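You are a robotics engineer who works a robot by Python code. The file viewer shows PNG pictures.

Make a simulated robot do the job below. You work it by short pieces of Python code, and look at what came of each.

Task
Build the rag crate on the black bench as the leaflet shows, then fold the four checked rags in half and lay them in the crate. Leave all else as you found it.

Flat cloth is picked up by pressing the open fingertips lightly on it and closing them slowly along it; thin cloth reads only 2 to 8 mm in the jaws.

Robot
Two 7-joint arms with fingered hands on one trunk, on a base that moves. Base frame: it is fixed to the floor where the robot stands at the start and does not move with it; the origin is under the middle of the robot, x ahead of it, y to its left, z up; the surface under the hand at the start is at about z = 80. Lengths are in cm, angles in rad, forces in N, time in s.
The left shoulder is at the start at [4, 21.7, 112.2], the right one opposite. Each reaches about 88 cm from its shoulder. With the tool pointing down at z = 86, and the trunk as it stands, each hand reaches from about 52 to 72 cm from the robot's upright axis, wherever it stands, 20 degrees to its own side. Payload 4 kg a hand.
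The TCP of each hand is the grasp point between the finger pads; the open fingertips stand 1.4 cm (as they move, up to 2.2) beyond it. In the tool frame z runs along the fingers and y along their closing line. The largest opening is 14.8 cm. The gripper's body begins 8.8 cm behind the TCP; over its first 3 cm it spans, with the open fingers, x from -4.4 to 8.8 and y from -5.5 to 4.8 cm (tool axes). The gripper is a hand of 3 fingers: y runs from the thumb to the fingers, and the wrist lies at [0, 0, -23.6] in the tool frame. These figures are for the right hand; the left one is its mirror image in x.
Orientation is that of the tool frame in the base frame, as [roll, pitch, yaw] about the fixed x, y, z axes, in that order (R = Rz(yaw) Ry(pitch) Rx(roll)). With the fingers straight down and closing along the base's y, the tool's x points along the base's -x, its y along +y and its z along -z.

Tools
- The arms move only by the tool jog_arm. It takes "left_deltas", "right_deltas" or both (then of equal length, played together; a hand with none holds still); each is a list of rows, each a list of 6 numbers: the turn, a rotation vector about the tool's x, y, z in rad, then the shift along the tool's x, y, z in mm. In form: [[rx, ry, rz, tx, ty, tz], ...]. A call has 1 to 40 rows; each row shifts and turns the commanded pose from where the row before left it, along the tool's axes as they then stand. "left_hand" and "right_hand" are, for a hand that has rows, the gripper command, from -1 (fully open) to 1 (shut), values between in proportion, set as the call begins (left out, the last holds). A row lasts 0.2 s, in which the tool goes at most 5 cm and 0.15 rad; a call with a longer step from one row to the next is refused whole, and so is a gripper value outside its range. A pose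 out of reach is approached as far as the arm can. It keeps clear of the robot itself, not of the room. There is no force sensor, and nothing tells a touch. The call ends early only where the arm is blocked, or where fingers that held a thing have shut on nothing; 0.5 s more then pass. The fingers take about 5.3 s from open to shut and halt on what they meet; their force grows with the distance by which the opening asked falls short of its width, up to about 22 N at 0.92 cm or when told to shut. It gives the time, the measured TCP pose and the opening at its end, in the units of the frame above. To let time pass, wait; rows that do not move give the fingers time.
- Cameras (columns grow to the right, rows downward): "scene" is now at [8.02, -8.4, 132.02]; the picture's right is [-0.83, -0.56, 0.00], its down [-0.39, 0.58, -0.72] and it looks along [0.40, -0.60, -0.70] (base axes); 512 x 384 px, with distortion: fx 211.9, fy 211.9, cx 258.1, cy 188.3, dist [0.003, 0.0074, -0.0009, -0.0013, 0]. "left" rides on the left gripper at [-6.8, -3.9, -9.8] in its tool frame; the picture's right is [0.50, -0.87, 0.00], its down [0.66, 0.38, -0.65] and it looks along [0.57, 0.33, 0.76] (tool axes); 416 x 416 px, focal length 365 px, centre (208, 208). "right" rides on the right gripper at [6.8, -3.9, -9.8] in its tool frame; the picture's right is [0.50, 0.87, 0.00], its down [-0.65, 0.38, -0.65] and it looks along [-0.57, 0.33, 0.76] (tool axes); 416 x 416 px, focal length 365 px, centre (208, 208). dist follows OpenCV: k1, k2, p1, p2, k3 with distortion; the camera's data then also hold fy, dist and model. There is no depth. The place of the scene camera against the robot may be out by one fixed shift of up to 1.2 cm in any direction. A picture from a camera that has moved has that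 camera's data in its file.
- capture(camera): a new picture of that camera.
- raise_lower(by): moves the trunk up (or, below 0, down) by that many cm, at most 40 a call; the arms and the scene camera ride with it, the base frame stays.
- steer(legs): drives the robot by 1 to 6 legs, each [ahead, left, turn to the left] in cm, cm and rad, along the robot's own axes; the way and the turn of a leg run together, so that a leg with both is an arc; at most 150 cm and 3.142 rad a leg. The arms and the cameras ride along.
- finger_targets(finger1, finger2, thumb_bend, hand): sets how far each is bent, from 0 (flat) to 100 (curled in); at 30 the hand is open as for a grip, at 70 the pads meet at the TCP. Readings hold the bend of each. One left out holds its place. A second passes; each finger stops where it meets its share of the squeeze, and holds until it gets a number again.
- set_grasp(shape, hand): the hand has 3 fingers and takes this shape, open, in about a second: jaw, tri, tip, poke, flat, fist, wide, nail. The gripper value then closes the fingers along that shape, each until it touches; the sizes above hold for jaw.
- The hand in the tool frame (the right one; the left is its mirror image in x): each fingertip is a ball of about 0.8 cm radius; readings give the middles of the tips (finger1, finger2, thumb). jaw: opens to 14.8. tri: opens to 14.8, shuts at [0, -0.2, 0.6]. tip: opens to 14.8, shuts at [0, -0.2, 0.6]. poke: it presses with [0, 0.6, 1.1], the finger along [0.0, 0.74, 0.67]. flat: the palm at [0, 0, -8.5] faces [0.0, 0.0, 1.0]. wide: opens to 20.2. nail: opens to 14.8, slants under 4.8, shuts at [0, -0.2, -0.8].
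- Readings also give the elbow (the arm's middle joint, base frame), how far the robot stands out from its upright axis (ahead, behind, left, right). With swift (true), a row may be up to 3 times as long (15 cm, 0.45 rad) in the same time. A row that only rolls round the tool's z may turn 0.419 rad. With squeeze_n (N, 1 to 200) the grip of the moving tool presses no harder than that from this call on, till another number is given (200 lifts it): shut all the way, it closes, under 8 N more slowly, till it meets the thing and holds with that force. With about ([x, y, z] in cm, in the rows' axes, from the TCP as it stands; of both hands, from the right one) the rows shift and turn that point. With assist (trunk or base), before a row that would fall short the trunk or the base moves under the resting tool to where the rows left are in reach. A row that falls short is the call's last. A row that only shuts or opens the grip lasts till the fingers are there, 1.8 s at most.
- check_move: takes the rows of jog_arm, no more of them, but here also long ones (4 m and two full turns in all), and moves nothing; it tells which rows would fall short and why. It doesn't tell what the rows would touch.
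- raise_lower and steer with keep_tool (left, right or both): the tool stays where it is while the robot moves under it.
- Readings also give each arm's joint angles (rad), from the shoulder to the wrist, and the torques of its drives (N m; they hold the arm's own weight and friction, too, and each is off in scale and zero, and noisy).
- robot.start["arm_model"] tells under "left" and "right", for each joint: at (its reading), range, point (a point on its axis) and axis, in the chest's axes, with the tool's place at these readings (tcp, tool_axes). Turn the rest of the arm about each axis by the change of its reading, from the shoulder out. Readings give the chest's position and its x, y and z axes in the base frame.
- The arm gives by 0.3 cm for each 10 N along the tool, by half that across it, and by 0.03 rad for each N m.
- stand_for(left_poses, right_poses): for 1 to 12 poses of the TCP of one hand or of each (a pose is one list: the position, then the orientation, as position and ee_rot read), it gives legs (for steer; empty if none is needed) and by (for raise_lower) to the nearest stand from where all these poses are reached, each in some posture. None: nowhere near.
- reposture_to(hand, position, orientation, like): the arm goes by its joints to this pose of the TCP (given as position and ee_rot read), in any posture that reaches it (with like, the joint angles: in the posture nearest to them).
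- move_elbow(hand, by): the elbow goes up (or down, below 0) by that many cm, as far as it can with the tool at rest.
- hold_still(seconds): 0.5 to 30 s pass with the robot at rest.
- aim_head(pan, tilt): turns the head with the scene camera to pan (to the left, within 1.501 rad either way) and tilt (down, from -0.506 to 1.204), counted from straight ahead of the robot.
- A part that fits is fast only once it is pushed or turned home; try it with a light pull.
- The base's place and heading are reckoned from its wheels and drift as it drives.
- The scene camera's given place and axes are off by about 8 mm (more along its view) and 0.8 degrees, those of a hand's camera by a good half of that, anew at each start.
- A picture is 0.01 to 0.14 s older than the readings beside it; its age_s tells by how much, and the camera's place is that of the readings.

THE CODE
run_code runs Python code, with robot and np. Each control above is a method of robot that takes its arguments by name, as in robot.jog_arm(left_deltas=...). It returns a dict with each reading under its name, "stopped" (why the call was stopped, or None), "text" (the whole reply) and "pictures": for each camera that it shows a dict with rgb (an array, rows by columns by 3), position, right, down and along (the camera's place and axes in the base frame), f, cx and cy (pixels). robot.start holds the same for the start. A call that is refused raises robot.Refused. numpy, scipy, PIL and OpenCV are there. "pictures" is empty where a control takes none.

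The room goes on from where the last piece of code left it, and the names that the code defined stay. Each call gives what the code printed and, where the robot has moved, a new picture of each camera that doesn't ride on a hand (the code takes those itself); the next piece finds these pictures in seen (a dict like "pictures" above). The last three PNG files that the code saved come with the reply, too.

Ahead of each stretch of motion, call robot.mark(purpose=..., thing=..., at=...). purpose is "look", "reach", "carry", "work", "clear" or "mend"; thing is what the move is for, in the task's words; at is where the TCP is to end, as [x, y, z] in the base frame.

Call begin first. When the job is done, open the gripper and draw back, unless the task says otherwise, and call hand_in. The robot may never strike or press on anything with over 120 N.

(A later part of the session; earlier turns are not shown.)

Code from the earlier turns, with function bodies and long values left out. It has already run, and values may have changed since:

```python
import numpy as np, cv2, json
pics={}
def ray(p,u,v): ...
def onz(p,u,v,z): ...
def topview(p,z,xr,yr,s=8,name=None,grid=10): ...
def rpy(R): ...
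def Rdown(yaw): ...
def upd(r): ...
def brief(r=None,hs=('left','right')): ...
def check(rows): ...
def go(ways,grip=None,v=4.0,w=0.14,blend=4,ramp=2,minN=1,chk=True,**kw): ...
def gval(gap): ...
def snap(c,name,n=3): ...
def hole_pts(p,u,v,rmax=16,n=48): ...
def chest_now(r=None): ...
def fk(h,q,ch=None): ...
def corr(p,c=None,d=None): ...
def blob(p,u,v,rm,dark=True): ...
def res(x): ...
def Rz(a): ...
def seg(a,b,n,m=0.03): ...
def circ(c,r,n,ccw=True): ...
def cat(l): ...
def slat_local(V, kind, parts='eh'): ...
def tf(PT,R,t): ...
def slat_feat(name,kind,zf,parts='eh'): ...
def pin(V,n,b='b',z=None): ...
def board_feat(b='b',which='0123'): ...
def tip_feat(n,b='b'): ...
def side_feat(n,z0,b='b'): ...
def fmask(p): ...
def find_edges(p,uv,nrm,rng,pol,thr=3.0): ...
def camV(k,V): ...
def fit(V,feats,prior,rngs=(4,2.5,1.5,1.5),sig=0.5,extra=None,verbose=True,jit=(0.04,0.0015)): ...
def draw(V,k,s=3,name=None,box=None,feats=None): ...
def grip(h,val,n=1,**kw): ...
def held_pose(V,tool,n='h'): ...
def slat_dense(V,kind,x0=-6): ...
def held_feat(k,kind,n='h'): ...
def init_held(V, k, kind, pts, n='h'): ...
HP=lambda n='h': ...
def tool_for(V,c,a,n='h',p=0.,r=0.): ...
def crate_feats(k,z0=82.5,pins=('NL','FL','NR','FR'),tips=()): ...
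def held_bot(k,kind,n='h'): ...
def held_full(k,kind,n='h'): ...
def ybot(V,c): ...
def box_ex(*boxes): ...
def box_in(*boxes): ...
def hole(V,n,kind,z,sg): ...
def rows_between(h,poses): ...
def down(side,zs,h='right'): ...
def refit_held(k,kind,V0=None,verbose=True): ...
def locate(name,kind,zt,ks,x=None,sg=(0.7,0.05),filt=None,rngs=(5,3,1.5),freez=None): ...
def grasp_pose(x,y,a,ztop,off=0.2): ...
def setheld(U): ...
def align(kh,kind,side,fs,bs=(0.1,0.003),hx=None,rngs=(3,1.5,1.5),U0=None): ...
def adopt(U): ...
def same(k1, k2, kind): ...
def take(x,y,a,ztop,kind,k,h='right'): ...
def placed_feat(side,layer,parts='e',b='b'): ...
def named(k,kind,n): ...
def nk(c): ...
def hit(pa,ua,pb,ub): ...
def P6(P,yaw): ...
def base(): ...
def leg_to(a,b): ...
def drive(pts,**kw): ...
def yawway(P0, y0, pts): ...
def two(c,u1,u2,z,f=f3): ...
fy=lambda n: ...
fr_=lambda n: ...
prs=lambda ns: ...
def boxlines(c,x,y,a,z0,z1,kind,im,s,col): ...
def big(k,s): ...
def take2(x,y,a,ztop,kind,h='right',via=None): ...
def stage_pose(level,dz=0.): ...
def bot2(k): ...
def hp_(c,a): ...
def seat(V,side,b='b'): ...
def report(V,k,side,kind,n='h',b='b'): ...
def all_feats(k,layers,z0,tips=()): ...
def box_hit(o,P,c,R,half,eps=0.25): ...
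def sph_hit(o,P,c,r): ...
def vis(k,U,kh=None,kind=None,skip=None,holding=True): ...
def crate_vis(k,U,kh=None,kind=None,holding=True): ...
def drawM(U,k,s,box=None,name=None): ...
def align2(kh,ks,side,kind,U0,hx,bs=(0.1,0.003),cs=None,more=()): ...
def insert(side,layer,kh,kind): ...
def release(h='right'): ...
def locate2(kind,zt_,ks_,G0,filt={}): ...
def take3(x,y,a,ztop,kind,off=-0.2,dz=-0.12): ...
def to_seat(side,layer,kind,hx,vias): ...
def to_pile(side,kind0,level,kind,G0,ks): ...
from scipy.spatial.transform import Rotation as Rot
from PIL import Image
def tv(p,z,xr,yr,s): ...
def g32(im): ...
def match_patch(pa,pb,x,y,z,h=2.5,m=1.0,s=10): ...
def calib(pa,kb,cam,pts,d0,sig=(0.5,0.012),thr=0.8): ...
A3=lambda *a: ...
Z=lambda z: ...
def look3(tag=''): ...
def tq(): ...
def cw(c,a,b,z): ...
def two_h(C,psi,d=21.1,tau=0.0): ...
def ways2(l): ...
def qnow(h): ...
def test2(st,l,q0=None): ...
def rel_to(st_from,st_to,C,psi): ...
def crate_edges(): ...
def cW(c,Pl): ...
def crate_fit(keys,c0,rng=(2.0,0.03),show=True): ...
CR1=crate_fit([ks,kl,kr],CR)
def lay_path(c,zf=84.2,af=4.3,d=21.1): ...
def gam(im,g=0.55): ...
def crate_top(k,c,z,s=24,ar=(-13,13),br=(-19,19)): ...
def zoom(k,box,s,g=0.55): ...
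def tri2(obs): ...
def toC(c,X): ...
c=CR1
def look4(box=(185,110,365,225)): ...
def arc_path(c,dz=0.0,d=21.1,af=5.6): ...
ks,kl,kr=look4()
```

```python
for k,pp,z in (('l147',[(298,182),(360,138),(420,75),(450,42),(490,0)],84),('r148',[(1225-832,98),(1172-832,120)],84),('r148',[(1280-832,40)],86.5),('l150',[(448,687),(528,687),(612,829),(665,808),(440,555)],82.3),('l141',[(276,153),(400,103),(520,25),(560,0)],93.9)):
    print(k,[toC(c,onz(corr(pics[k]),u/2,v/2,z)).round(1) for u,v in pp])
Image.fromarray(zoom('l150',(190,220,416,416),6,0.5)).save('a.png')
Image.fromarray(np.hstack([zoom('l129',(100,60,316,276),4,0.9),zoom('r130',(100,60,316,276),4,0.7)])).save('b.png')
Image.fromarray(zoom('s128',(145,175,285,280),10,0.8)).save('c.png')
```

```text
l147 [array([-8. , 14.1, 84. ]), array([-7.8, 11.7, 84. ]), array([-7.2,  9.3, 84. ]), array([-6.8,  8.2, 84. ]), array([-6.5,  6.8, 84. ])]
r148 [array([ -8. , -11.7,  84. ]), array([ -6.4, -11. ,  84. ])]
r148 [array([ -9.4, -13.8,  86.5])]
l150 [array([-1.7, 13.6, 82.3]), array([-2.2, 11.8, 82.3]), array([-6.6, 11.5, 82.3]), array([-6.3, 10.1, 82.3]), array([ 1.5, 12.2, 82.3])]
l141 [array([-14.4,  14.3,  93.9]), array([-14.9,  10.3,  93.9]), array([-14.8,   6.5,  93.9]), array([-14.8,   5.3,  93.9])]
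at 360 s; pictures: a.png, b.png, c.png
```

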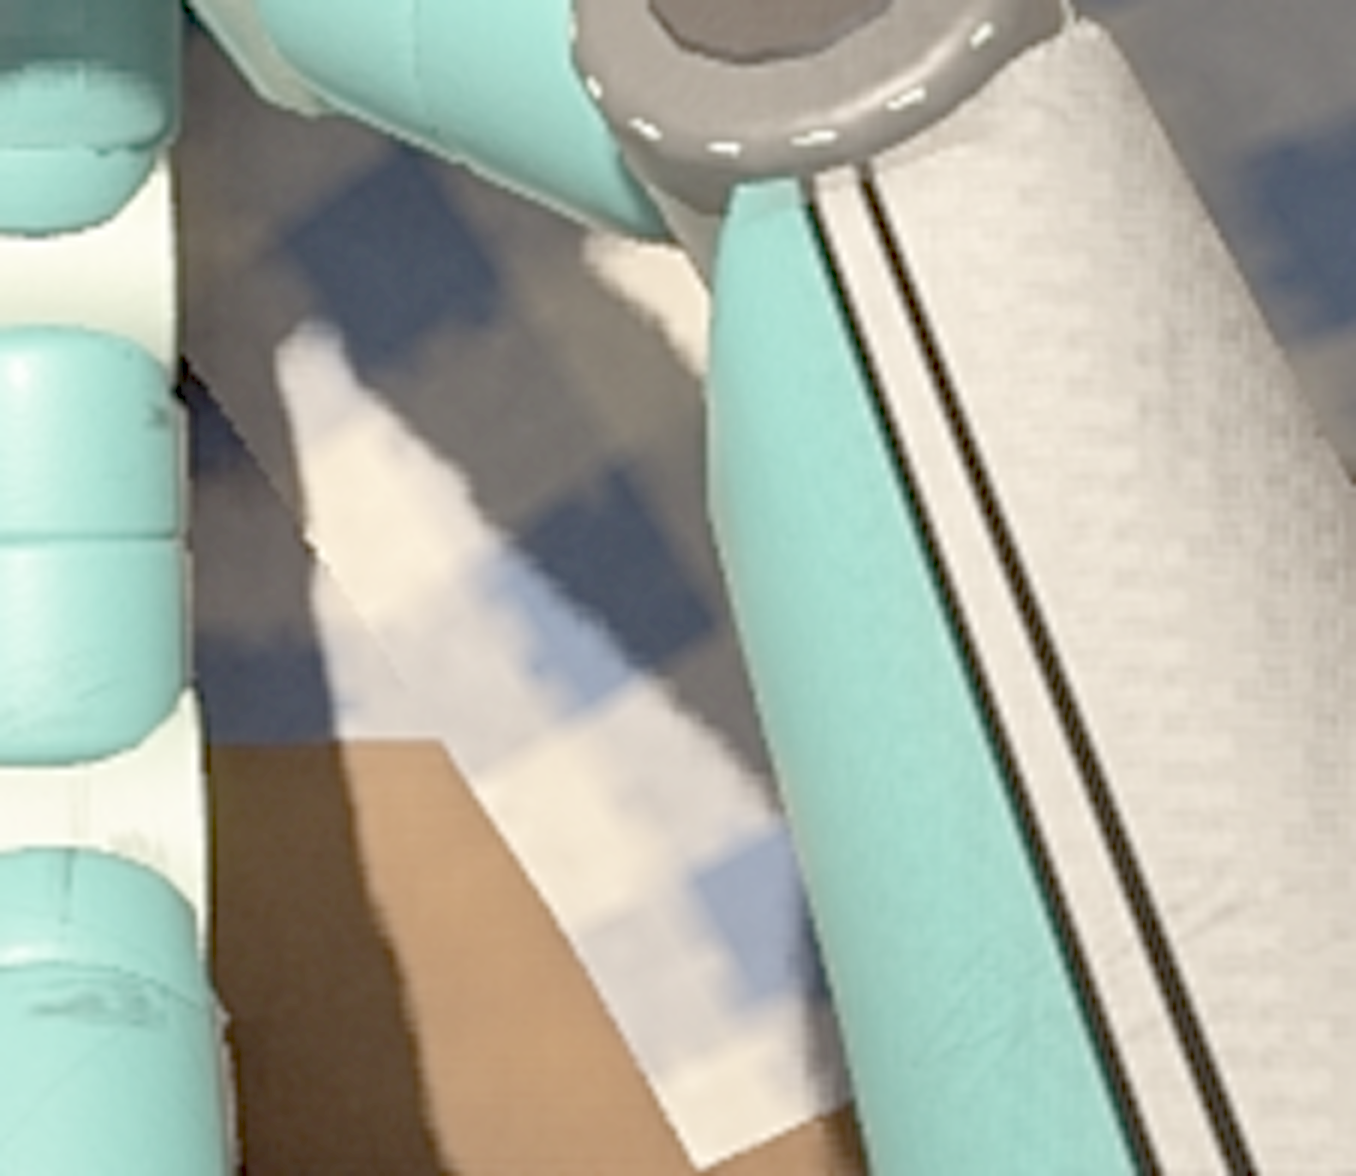

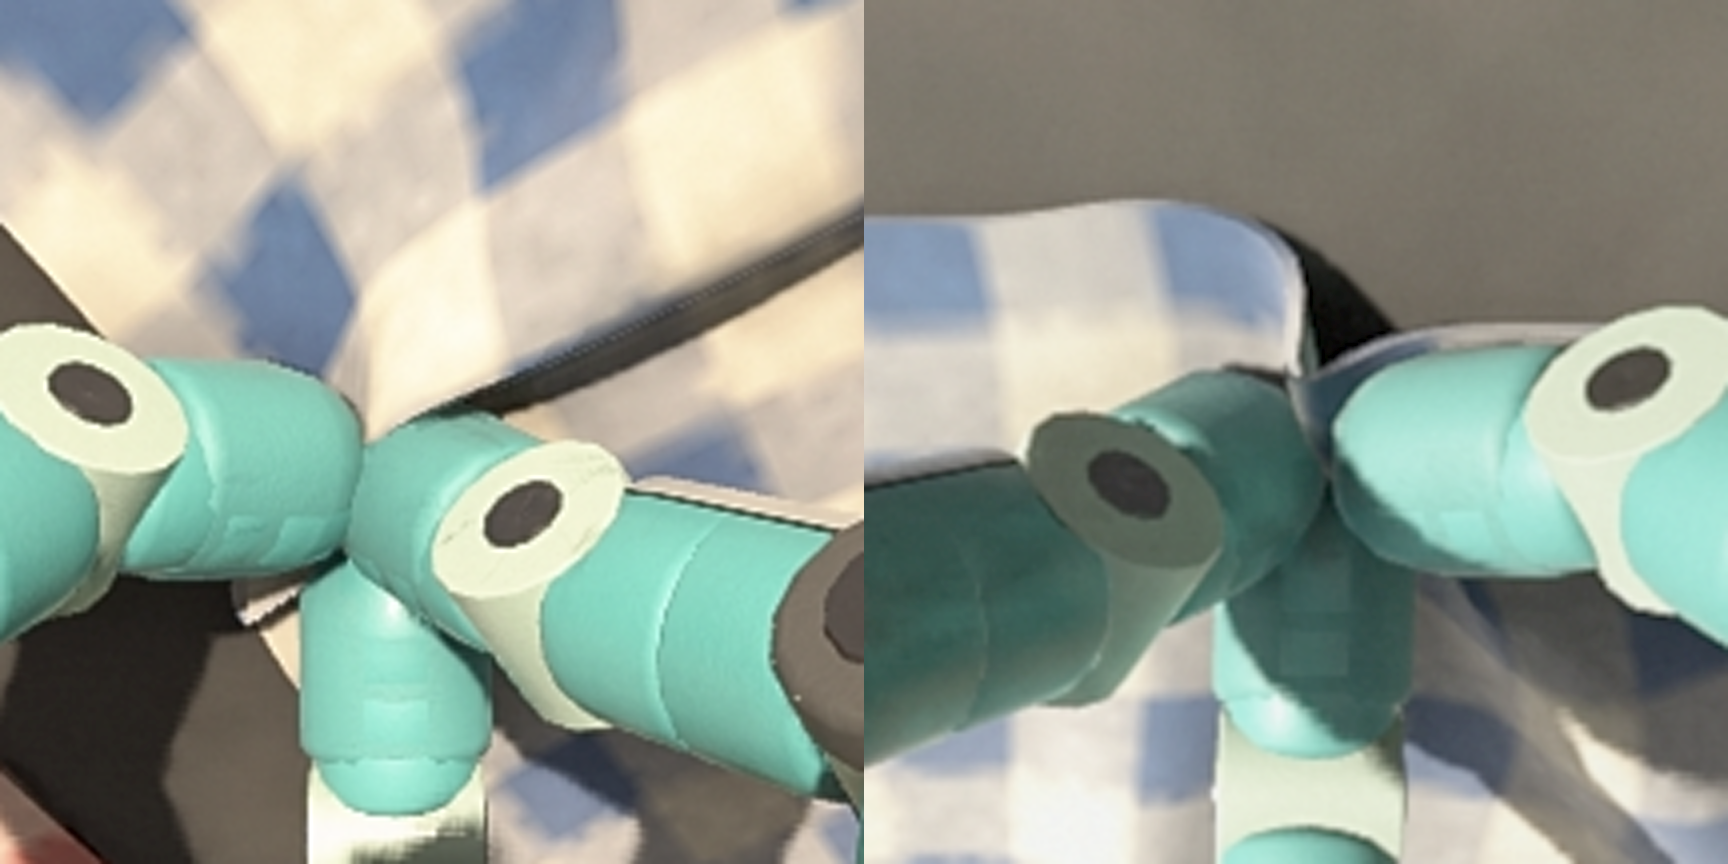

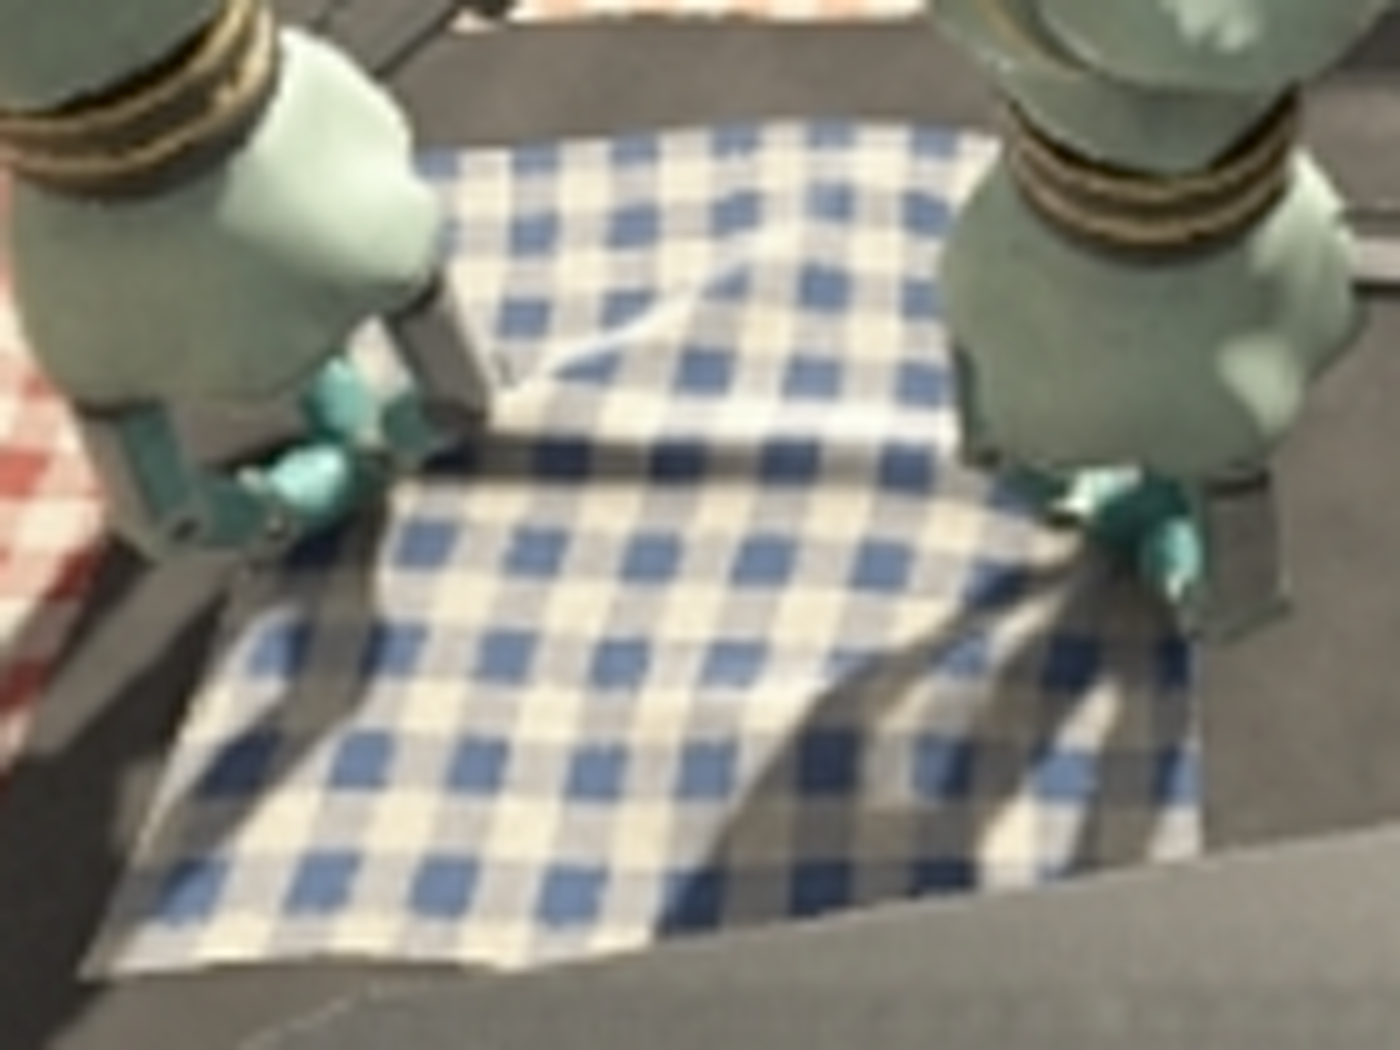

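```python
robot.mark(purpose="mend", thing="blue checked rag", at=[42.0,-27.5,82.5])
STB=(6.6,-22.0,0.1)
Cc,pc=rel_to(STB,base(),A3(58,-17,106),0.0); print(Cc,pc,toC(c,Cc))
go(ways2([(cw(c,2,0,92),c[2],21.1,0.2),(cw(c,0,0,102),c[2],21.1,0.05),(cw(c,-1,3,106),c[2],21.1,0.0)]),v=2.2,w=0.07,blend=3)
brief()
drive([STB]); brief()
ks,kl,kr=look3()
```

```text
[ 55.072 -56.084 106.   ] -0.45699999999999996 [ -0.88    8.668 106.   ]
t 362.5 stopped None base [6.74, -37.89, -0.357] chest [6.59, -37.98, 112.18] out [61.0, 28.0, 35.0, 44.0]
  left [ 56.1  -51.32 106.01] yaw -0.243 z-axis [ 0.004  0.006 -1.   ] gap 0.38 bend [71.0, 72.0, 70.0] 
    tips [[-0.72, 0.54, 0.19], [0.44, 0.55, 0.08], [-0.01, -0.22, 0.49]] q [2.046, 0.265, -1.763, 1.422, -1.747, 1.934, -0.969] elbow [50.0, -23.8, 128.2]
  right [ 51.1  -71.78 106.03] yaw 0.801 z-axis [-0.004 -0.002 -1.   ] gap 0.84 bend [69.0, 72.0, 70.0] 
    tips [[1.18, 0.55, 0.09], [-0.16, 0.37, 0.42], [0.0, -0.62, 0.4]] q [1.819, 0.492, -1.403, 1.428, 2.665, -2.405, -0.834] elbow [27.6, -84.5, 121.0]
[[-2.194 15.879  0.457]]
t 364.8 stopped None base [5.75, -22.29, 0.105] chest [6.48, -22.04, 112.18] out [62.0, 28.0, 36.0, 44.0]
  left [ 56.74 -11.96 106.03] yaw 0.219 z-axis [ 0. -0. -1.] gap 0.38 bend [71.0, 72.0, 70.0] 
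    tips [[-0.7, 0.37, 0.14], [0.42, 0.55, 0.07], [-0.01, -0.22, 0.49]] q [2.044, 0.271, -1.759, 1.424, -1.745, 1.932, -0.969] elbow [39.1, 10.0, 128.1]
  right [ 61.37 -32.51 106.1 ] yaw 1.262 z-axis [-0.003 -0.004 -1.   ] gap 0.84 bend [69.0, 72.0, 70.0] 
    tips [[1.2, 0.59, 0.22], [-0.21, 0.51, 0.39], [0.04, -0.44, 0.42]] q [1.82, 0.49, -1.403, 1.426, 2.665, -2.405, -0.834] elbow [45.9, -54.5, 121.0]
s152 l153 r154
at 366 s; pictures: scene, a.png, b.png
```

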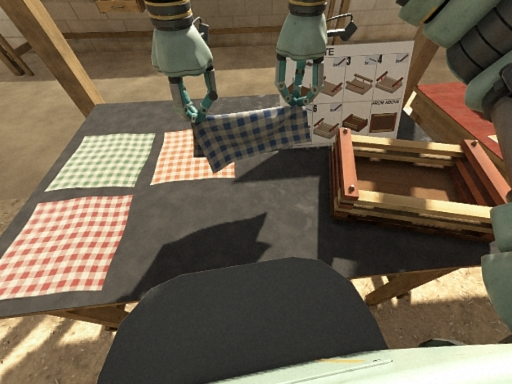

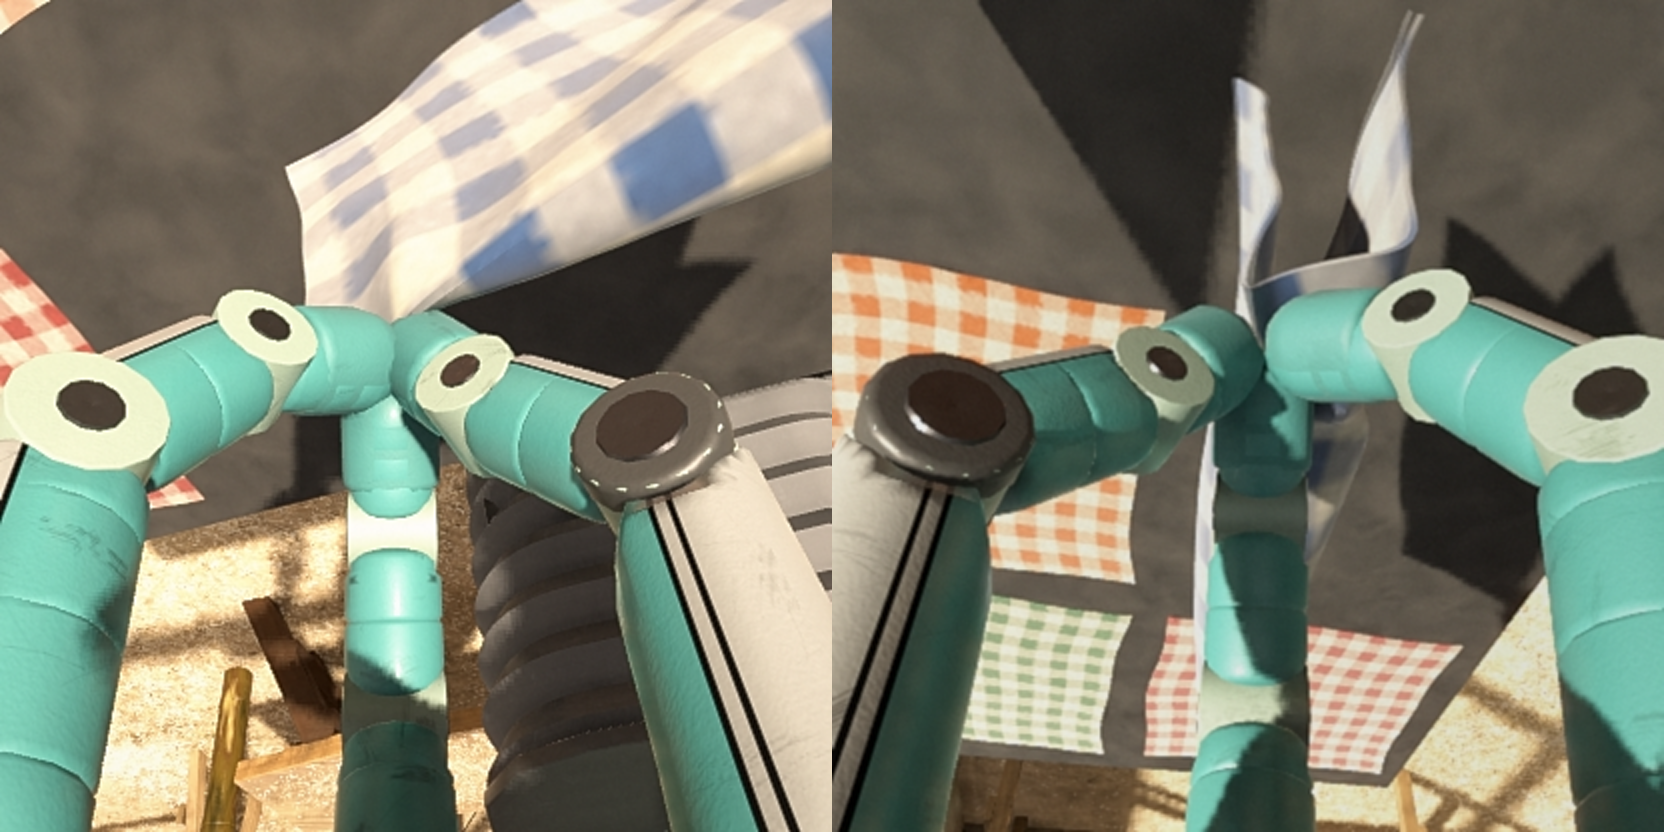

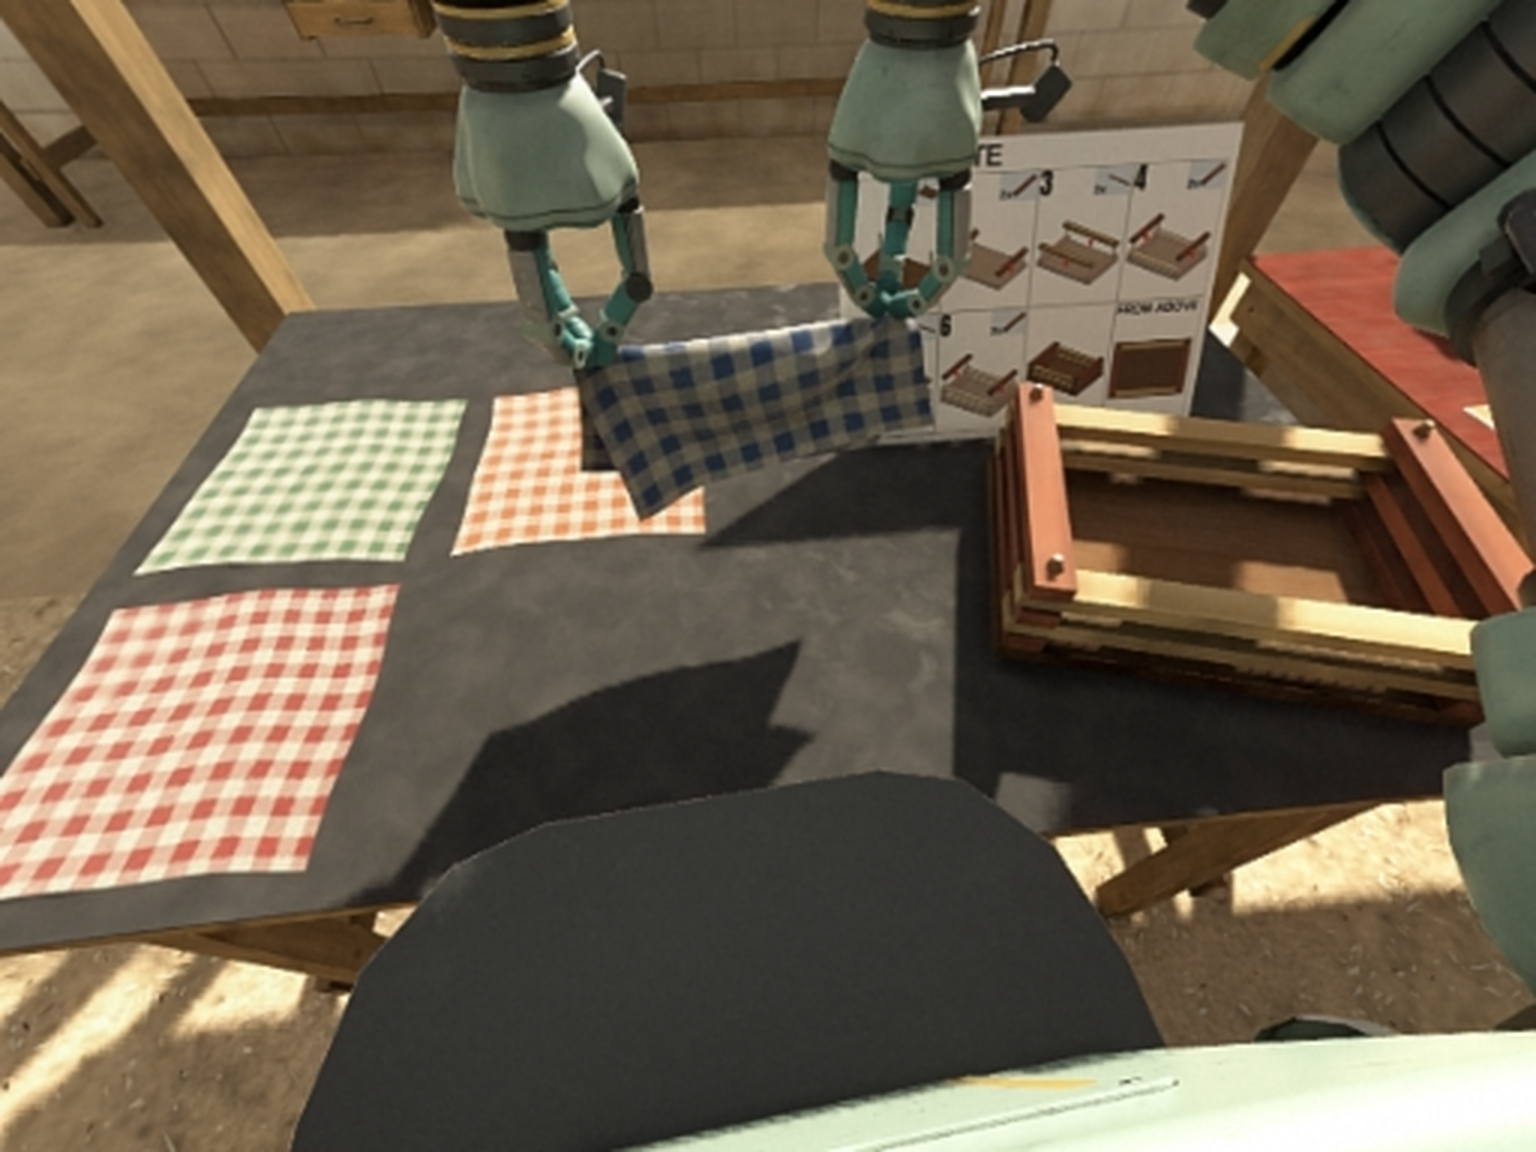

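```python
ps=0.05
def bw(a,z,b=0,c0=(51,-20.5)): return cw((c0[0],c0[1],ps),a,b,z)
l=[(bw(7.5,93.2),ps,21.1,0.0),(bw(4,91.2),ps,21.1,-0.08),(bw(0,89),ps,21.1,-0.2),(bw(-3.5,86),ps,21.1,-0.33),(bw(-6,83.6),ps,21.1,-0.42),(bw(-8.5,82.8),ps,21.1,-0.45)]
go(ways2(l),v=1.6,w=0.06,blend=2)
brief()
ks,kl,kr=look4((170,160,350,275))
topview(corr(pics[ks]),80.3,(34,66),(-42,0),s=28,name='c.png',grid=5)
```

```text
t 374.4 stopped None base [5.75, -22.3, 0.105] chest [6.48, -22.18, 112.11] out [53.0, 28.0, 40.0, 46.0]
  left [ 42.03 -10.47  82.74] yaw 0.049 z-axis [-0.438 -0.023 -0.899] gap 0.38 bend [71.0, 72.0, 70.0] 
    tips [[-0.7, 0.37, 0.14], [0.42, 0.55, 0.07], [-0.03, -0.3, 0.45]] q [1.576, 0.398, -1.84, 1.768, -1.71, 1.728, -0.867] elbow [41.1, 14.8, 111.6]
  right [ 43.08 -31.66  82.75] yaw 1.144 z-axis [-0.433 -0.019 -0.901] gap 0.8 bend [69.0, 72.0, 70.0] 
    tips [[1.2, 0.59, 0.22], [-0.12, 0.46, 0.33], [0.04, -0.44, 0.42]] q [1.339, 0.597, -1.508, 1.89, 2.485, -2.042, -0.574] elbow [44.9, -58.1, 105.0]
s155 l156 r157
at 375 s; pictures: scene, a.png, b.png, c.png
```

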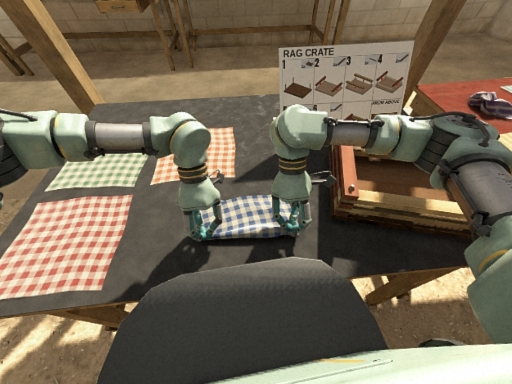

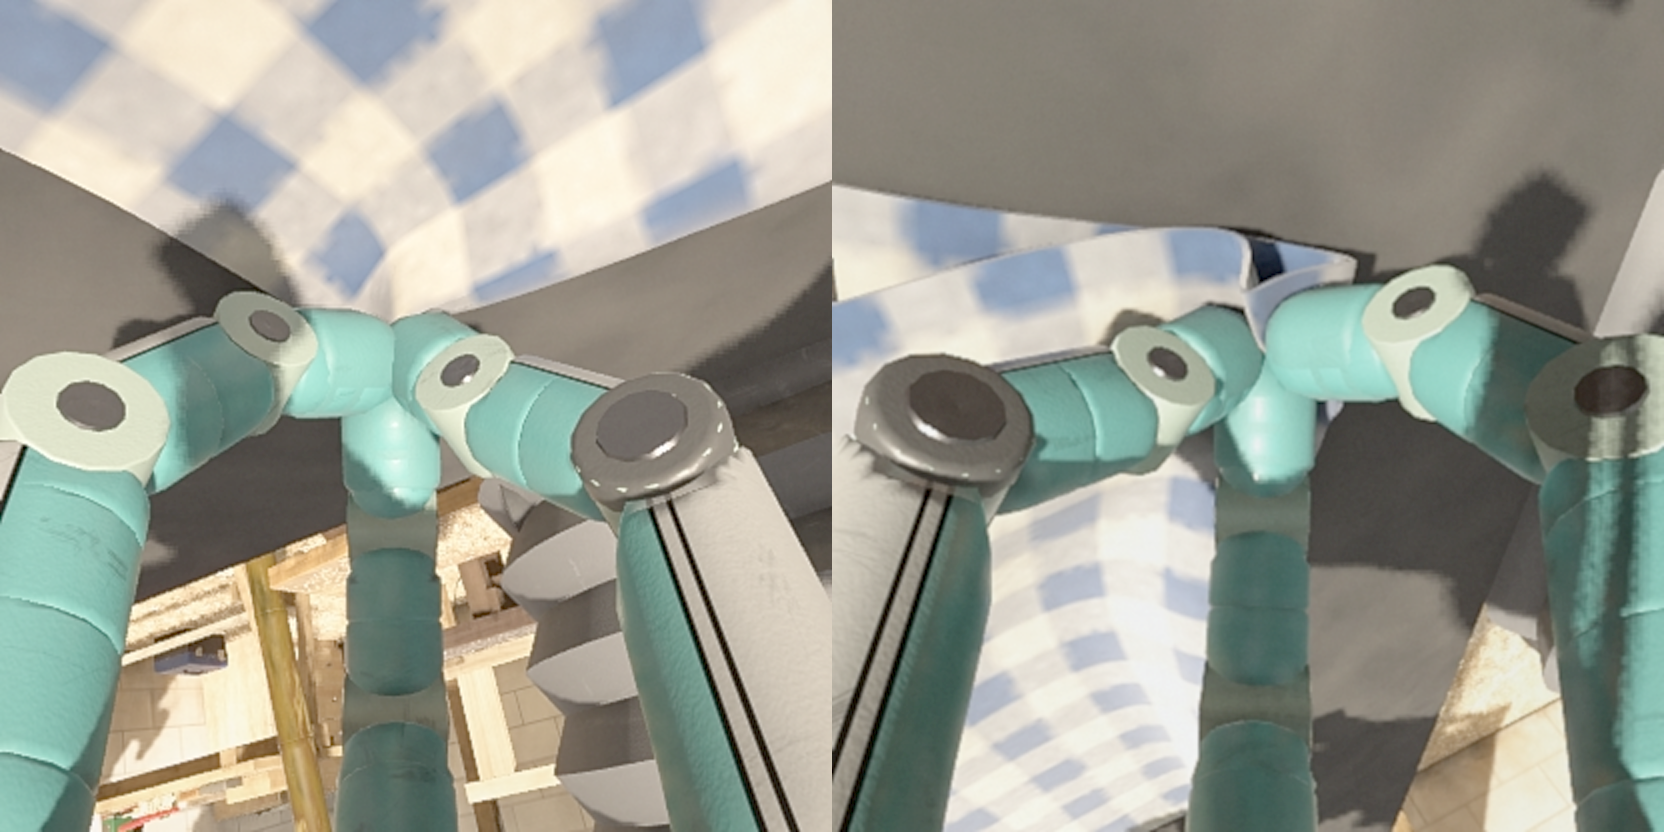

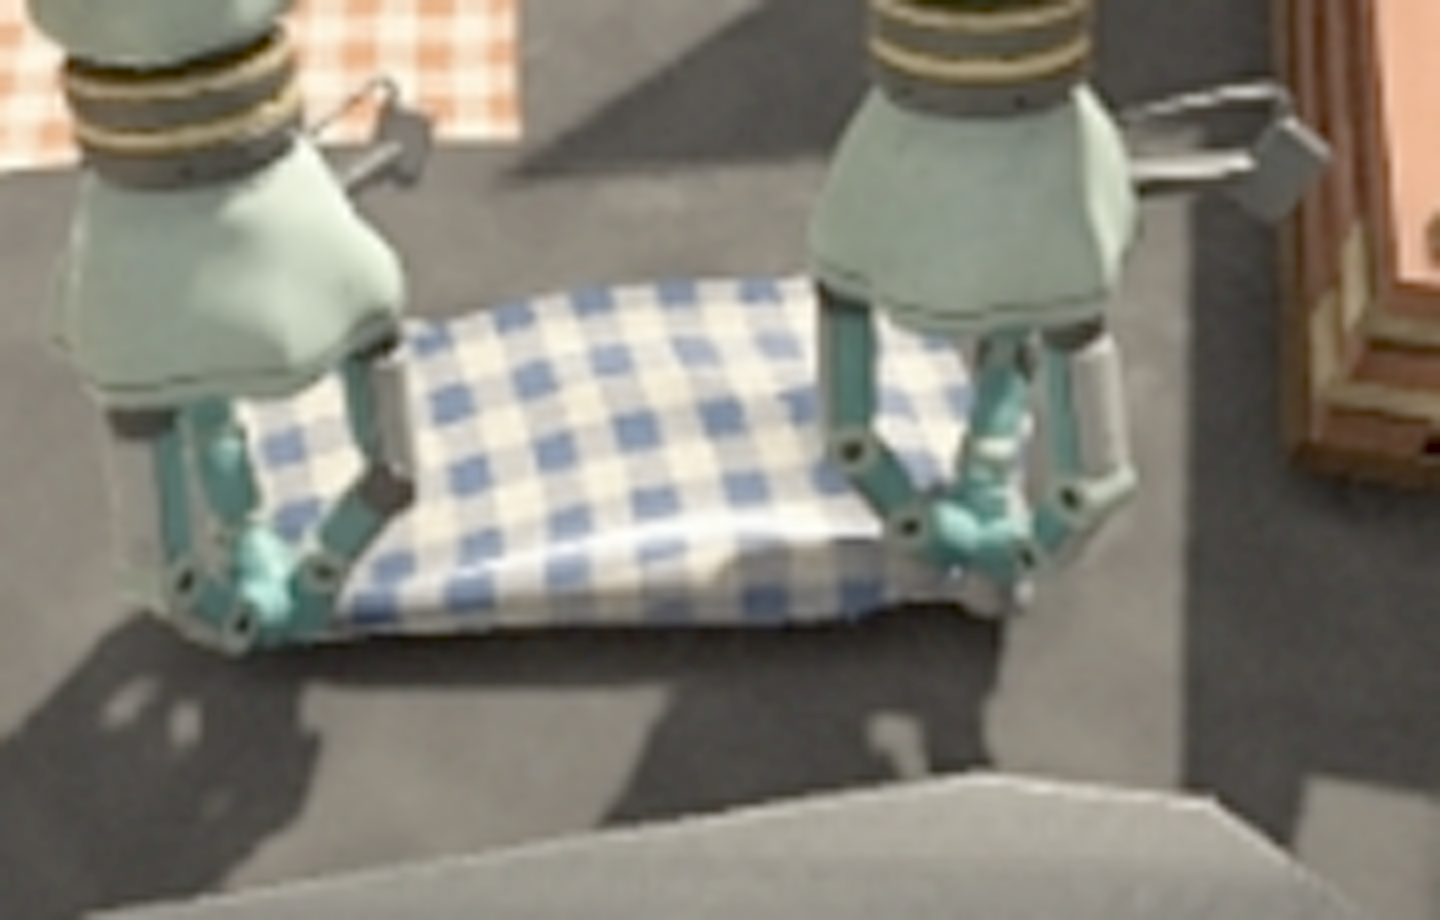

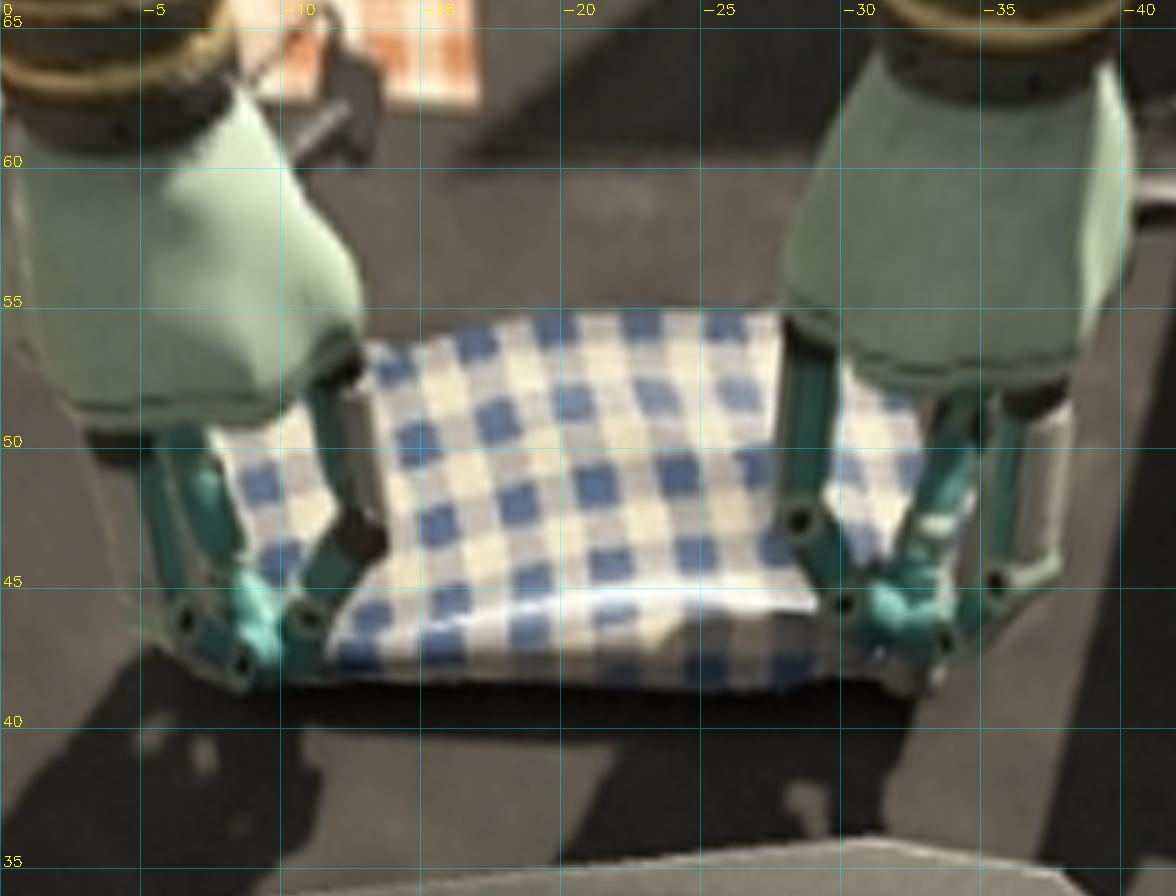

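```python
def open2(gap=3.4,n=6):
    rows=[[0,0,0,0,0,0]]*(n//2)+[[0,0,0,0,0,-1.5]]*(n-n//2)
    return upd(robot.jog_arm(left_deltas=rows,right_deltas=rows,left_hand=gval(gap),right_hand=gval(gap)))
open2(); brief()
go(ways2([(bw(-6,88),ps,21.1,-0.3),(bw(2,90),ps,22.5,0.0)]),v=2.0,w=0.08)
brief()
ks,kl,kr=look4((170,160,350,275))
topview(corr(pics[ks]),80.3,(34,66),(-42,0),s=28,name='c.png',grid=5)
```

```text
t 377.0 stopped None base [5.75, -22.3, 0.105] chest [6.47, -22.17, 112.11] out [53.0, 28.0, 40.0, 46.0]
  left [ 42.17 -10.49  83.18] yaw 0.049 z-axis [-0.438 -0.023 -0.899] gap 3.46 bend [61.0, 62.0, 61.0] 
    tips [[-2.06, 1.35, 0.6], [2.19, 1.24, 0.5], [0.07, -2.48, 0.55]] q [1.585, 0.396, -1.838, 1.765, -1.705, 1.737, -0.873] elbow [41.1, 14.7, 111.9]
  right [ 43.25 -31.6   83.19] yaw 1.144 z-axis [-0.433 -0.019 -0.901] gap 3.53 bend [61.0, 61.0, 60.0] 
    tips [[2.21, 1.19, 0.67], [-2.19, 1.36, 0.63], [-0.02, -2.46, 0.55]] q [1.351, 0.595, -1.51, 1.887, 2.498, -2.046, -0.574] elbow [45.0, -58.0, 105.4]
t 379.3 stopped None base [5.75, -22.3, 0.105] chest [6.48, -22.17, 112.23] out [57.0, 28.0, 41.0, 47.0]
  left [52.44 -9.17 90.04] yaw 0.049 z-axis [-0.     0.006 -1.   ] gap 3.46 bend [61.0, 62.0, 61.0] 
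    tips [[-2.06, 1.35, 0.6], [2.19, 1.24, 0.5], [0.07, -2.48, 0.55]] q [1.78, 0.424, -1.815, 1.803, -1.922, 1.653, -0.782] elbow [40.1, 15.5, 118.8]
  right [ 53.56 -31.67  89.95] yaw 1.098 z-axis [ 0.    -0.008 -1.   ] gap 3.53 bend [61.0, 61.0, 60.0] 
    tips [[2.21, 1.19, 0.67], [-2.19, 1.36, 0.63], [-0.02, -2.46, 0.55]] q [1.492, 0.604, -1.412, 1.915, 2.265, -2.11, -0.539] elbow [45.6, -58.2, 110.3]
s158 l159 r160
at 379 s; pictures: scene, a.png, b.png, c.png
```

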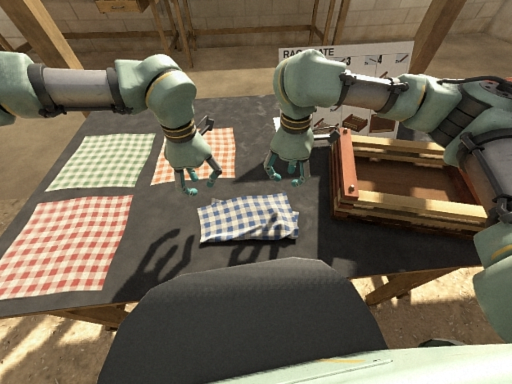

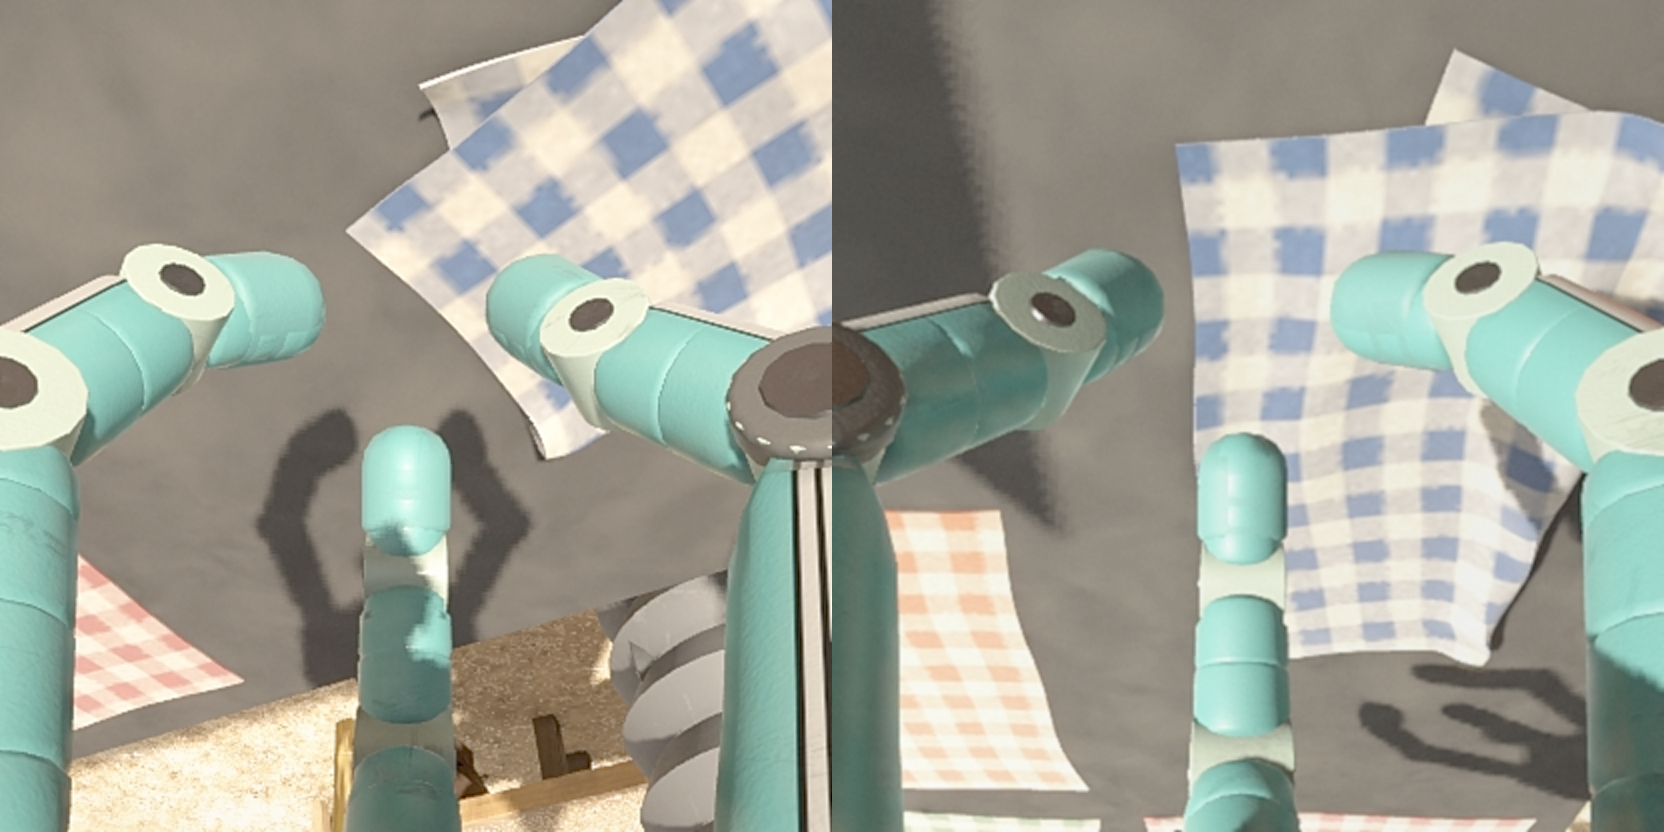

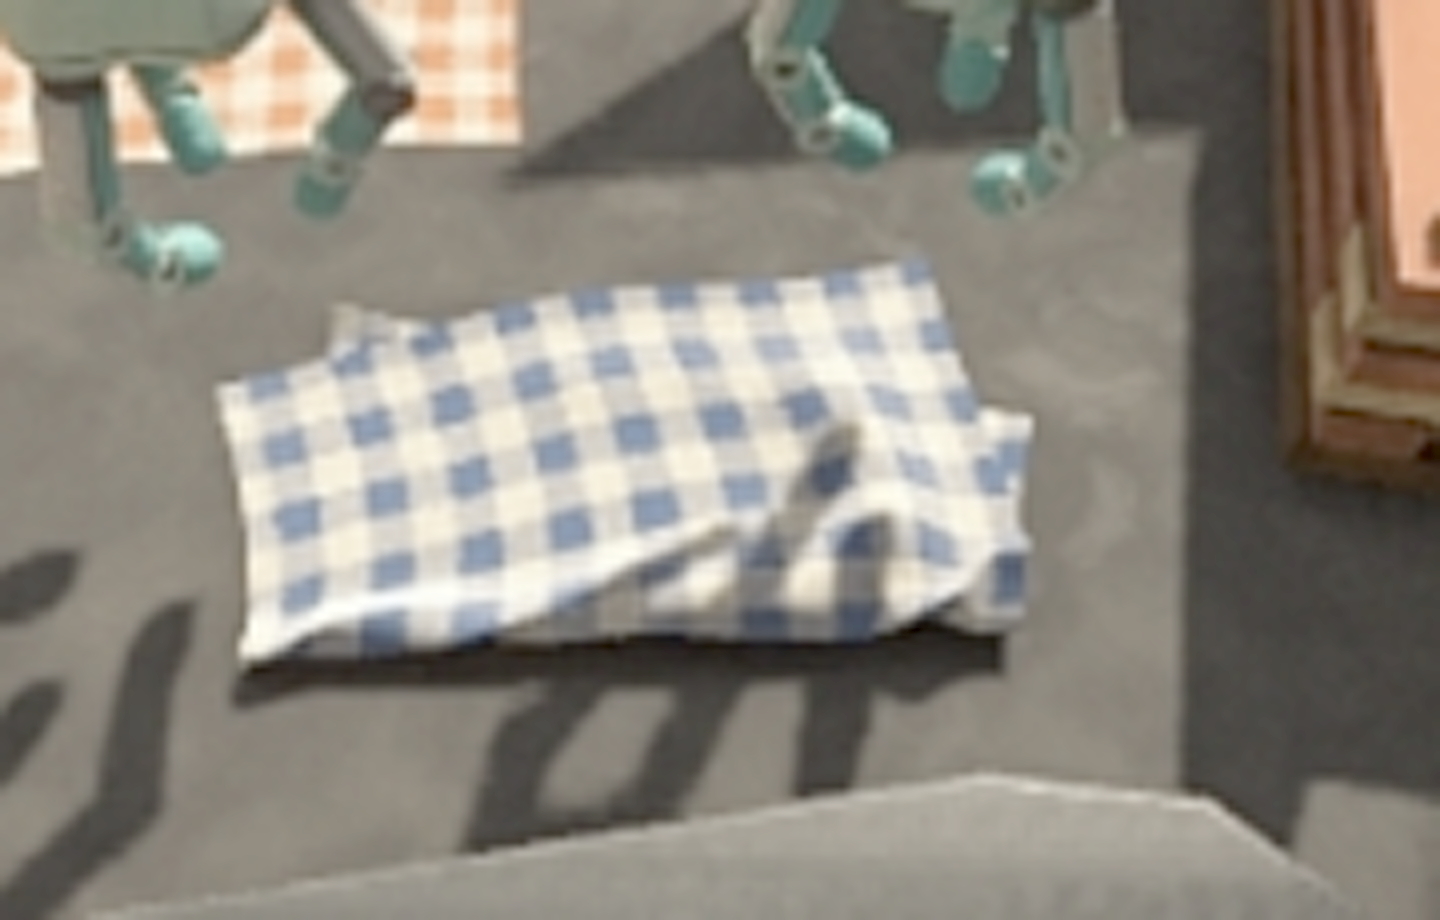

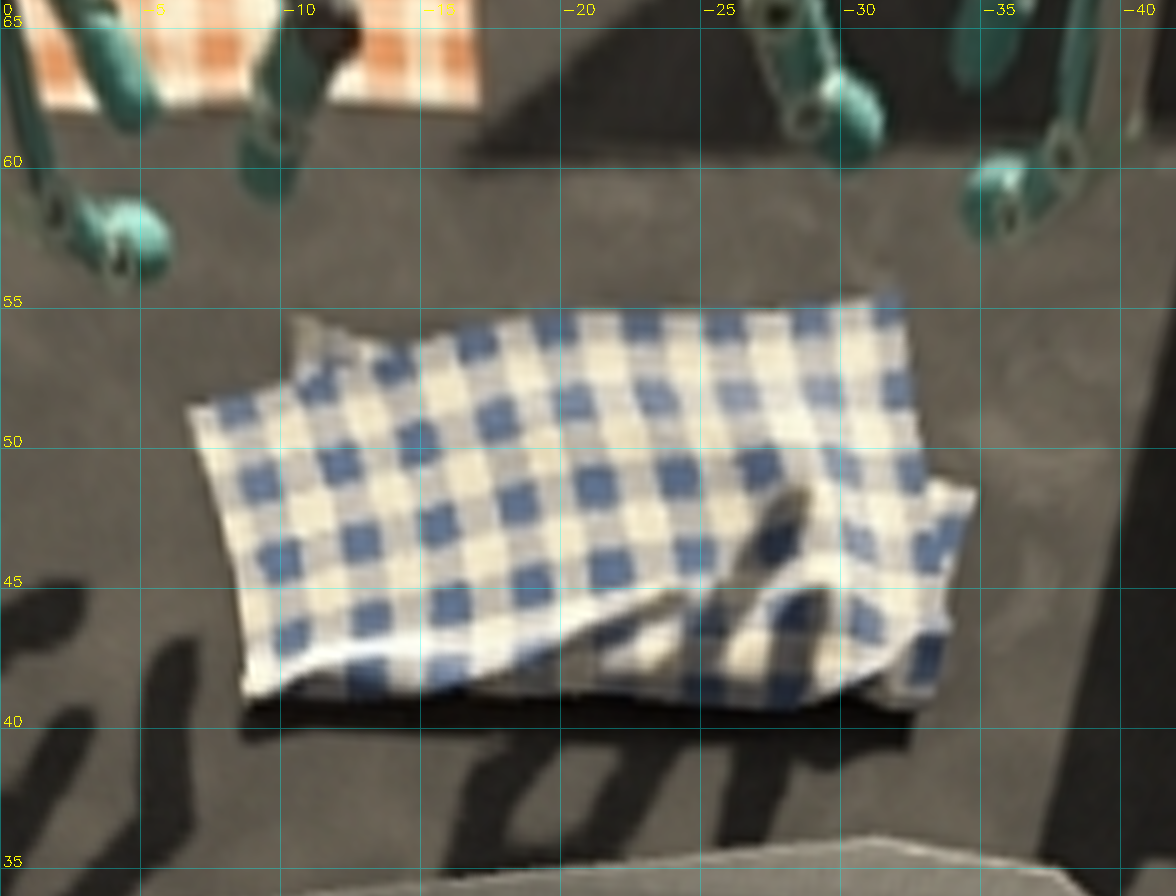

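```python
def at(k,u,v,z=80.2,s=2,off=0): return onz(corr(pics[k]),(u-off+0.5)/s-0.5,(v+0.5)/s-0.5,z)
TL=at(kl,346,231); BL=at(kl,419,86,80.8); TR=at(kr,1175,144,off=832); BR=at(kr,1455,48,off=832)
print(TL,BL,TR,BR, at(kl,450,149),at(kl,440,318),at(kr,1195,300,off=832),at(kr,1420,124,off=832))
dirv=lambda deg: A3(np.cos(np.radians(deg)),np.sin(np.radians(deg)),0)
PL=TL*[1,1,0]+1.9*dirv(-121); PR=TR*[1,1,0]+2.9*dirv(141)
yl,yr=np.radians(29),np.radians(51); print(PL,PR)
robot.mark(purpose="mend", thing="blue checked rag", at=[float(PR[0]),float(PR[1]),81.4])
go({'left':[(PL+Z(84),Rdown(yl)),(PL+Z(81.4),Rdown(yl))],'right':[(PR+Z(84),Rdown(yr)),(PR+Z(81.4),Rdown(yr))]},v=1.4,w=0.12,blend=1.5)
brief(); print(tq())
ks,kl,kr=look4((170,160,350,275))
```

```text
[51.484 -6.74  80.2  ] [ 54.308 -10.533  80.8  ] [ 55.427 -32.227  80.2  ] [ 48.512 -35.067  80.2  ] [ 52.312 -10.474  80.2  ] [47.509 -7.888 80.2  ] [ 54.796 -27.407  80.2  ] [ 48.973 -33.187  80.2  ]
[50.506 -8.369  0.   ] [ 53.174 -30.402   0.   ]
t 381.5 stopped None base [5.75, -22.3, 0.105] chest [6.38, -22.18, 112.19] out [56.0, 28.0, 42.0, 46.0]
  left [50.55 -8.47 81.66] yaw 0.503 z-axis [ 0.007 -0.004 -1.   ] gap 3.46 bend [61.0, 62.0, 61.0] 
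    tips [[-2.06, 1.35, 0.6], [2.19, 1.24, 0.5], [-0.02, -2.42, 0.51]] q [1.592, 0.463, -1.824, 1.869, -2.103, 1.58, -0.223] elbow [40.1, 16.9, 112.2]
  right [ 53.13 -30.34  81.57] yaw 0.889 z-axis [-0.004  0.009 -1.   ] gap 3.57 bend [61.0, 61.0, 60.0] 
    tips [[2.15, 1.33, 0.44], [-2.19, 1.36, 0.63], [-0.02, -2.46, 0.55]] q [1.302, 0.574, -1.424, 1.888, 2.018, -1.997, -0.405] elbow [45.0, -57.4, 104.1]
{'left': array([13.2 , -2.51,  2.64,  0.6 , -0.09, -0.05, -0.04]), 'right': array([19.38,  0.87,  7.13,  2.16, -0.17, -0.02, -0.09])}
s161 l162 r163
at 381 s; pictures: scene, a.png, b.png
```

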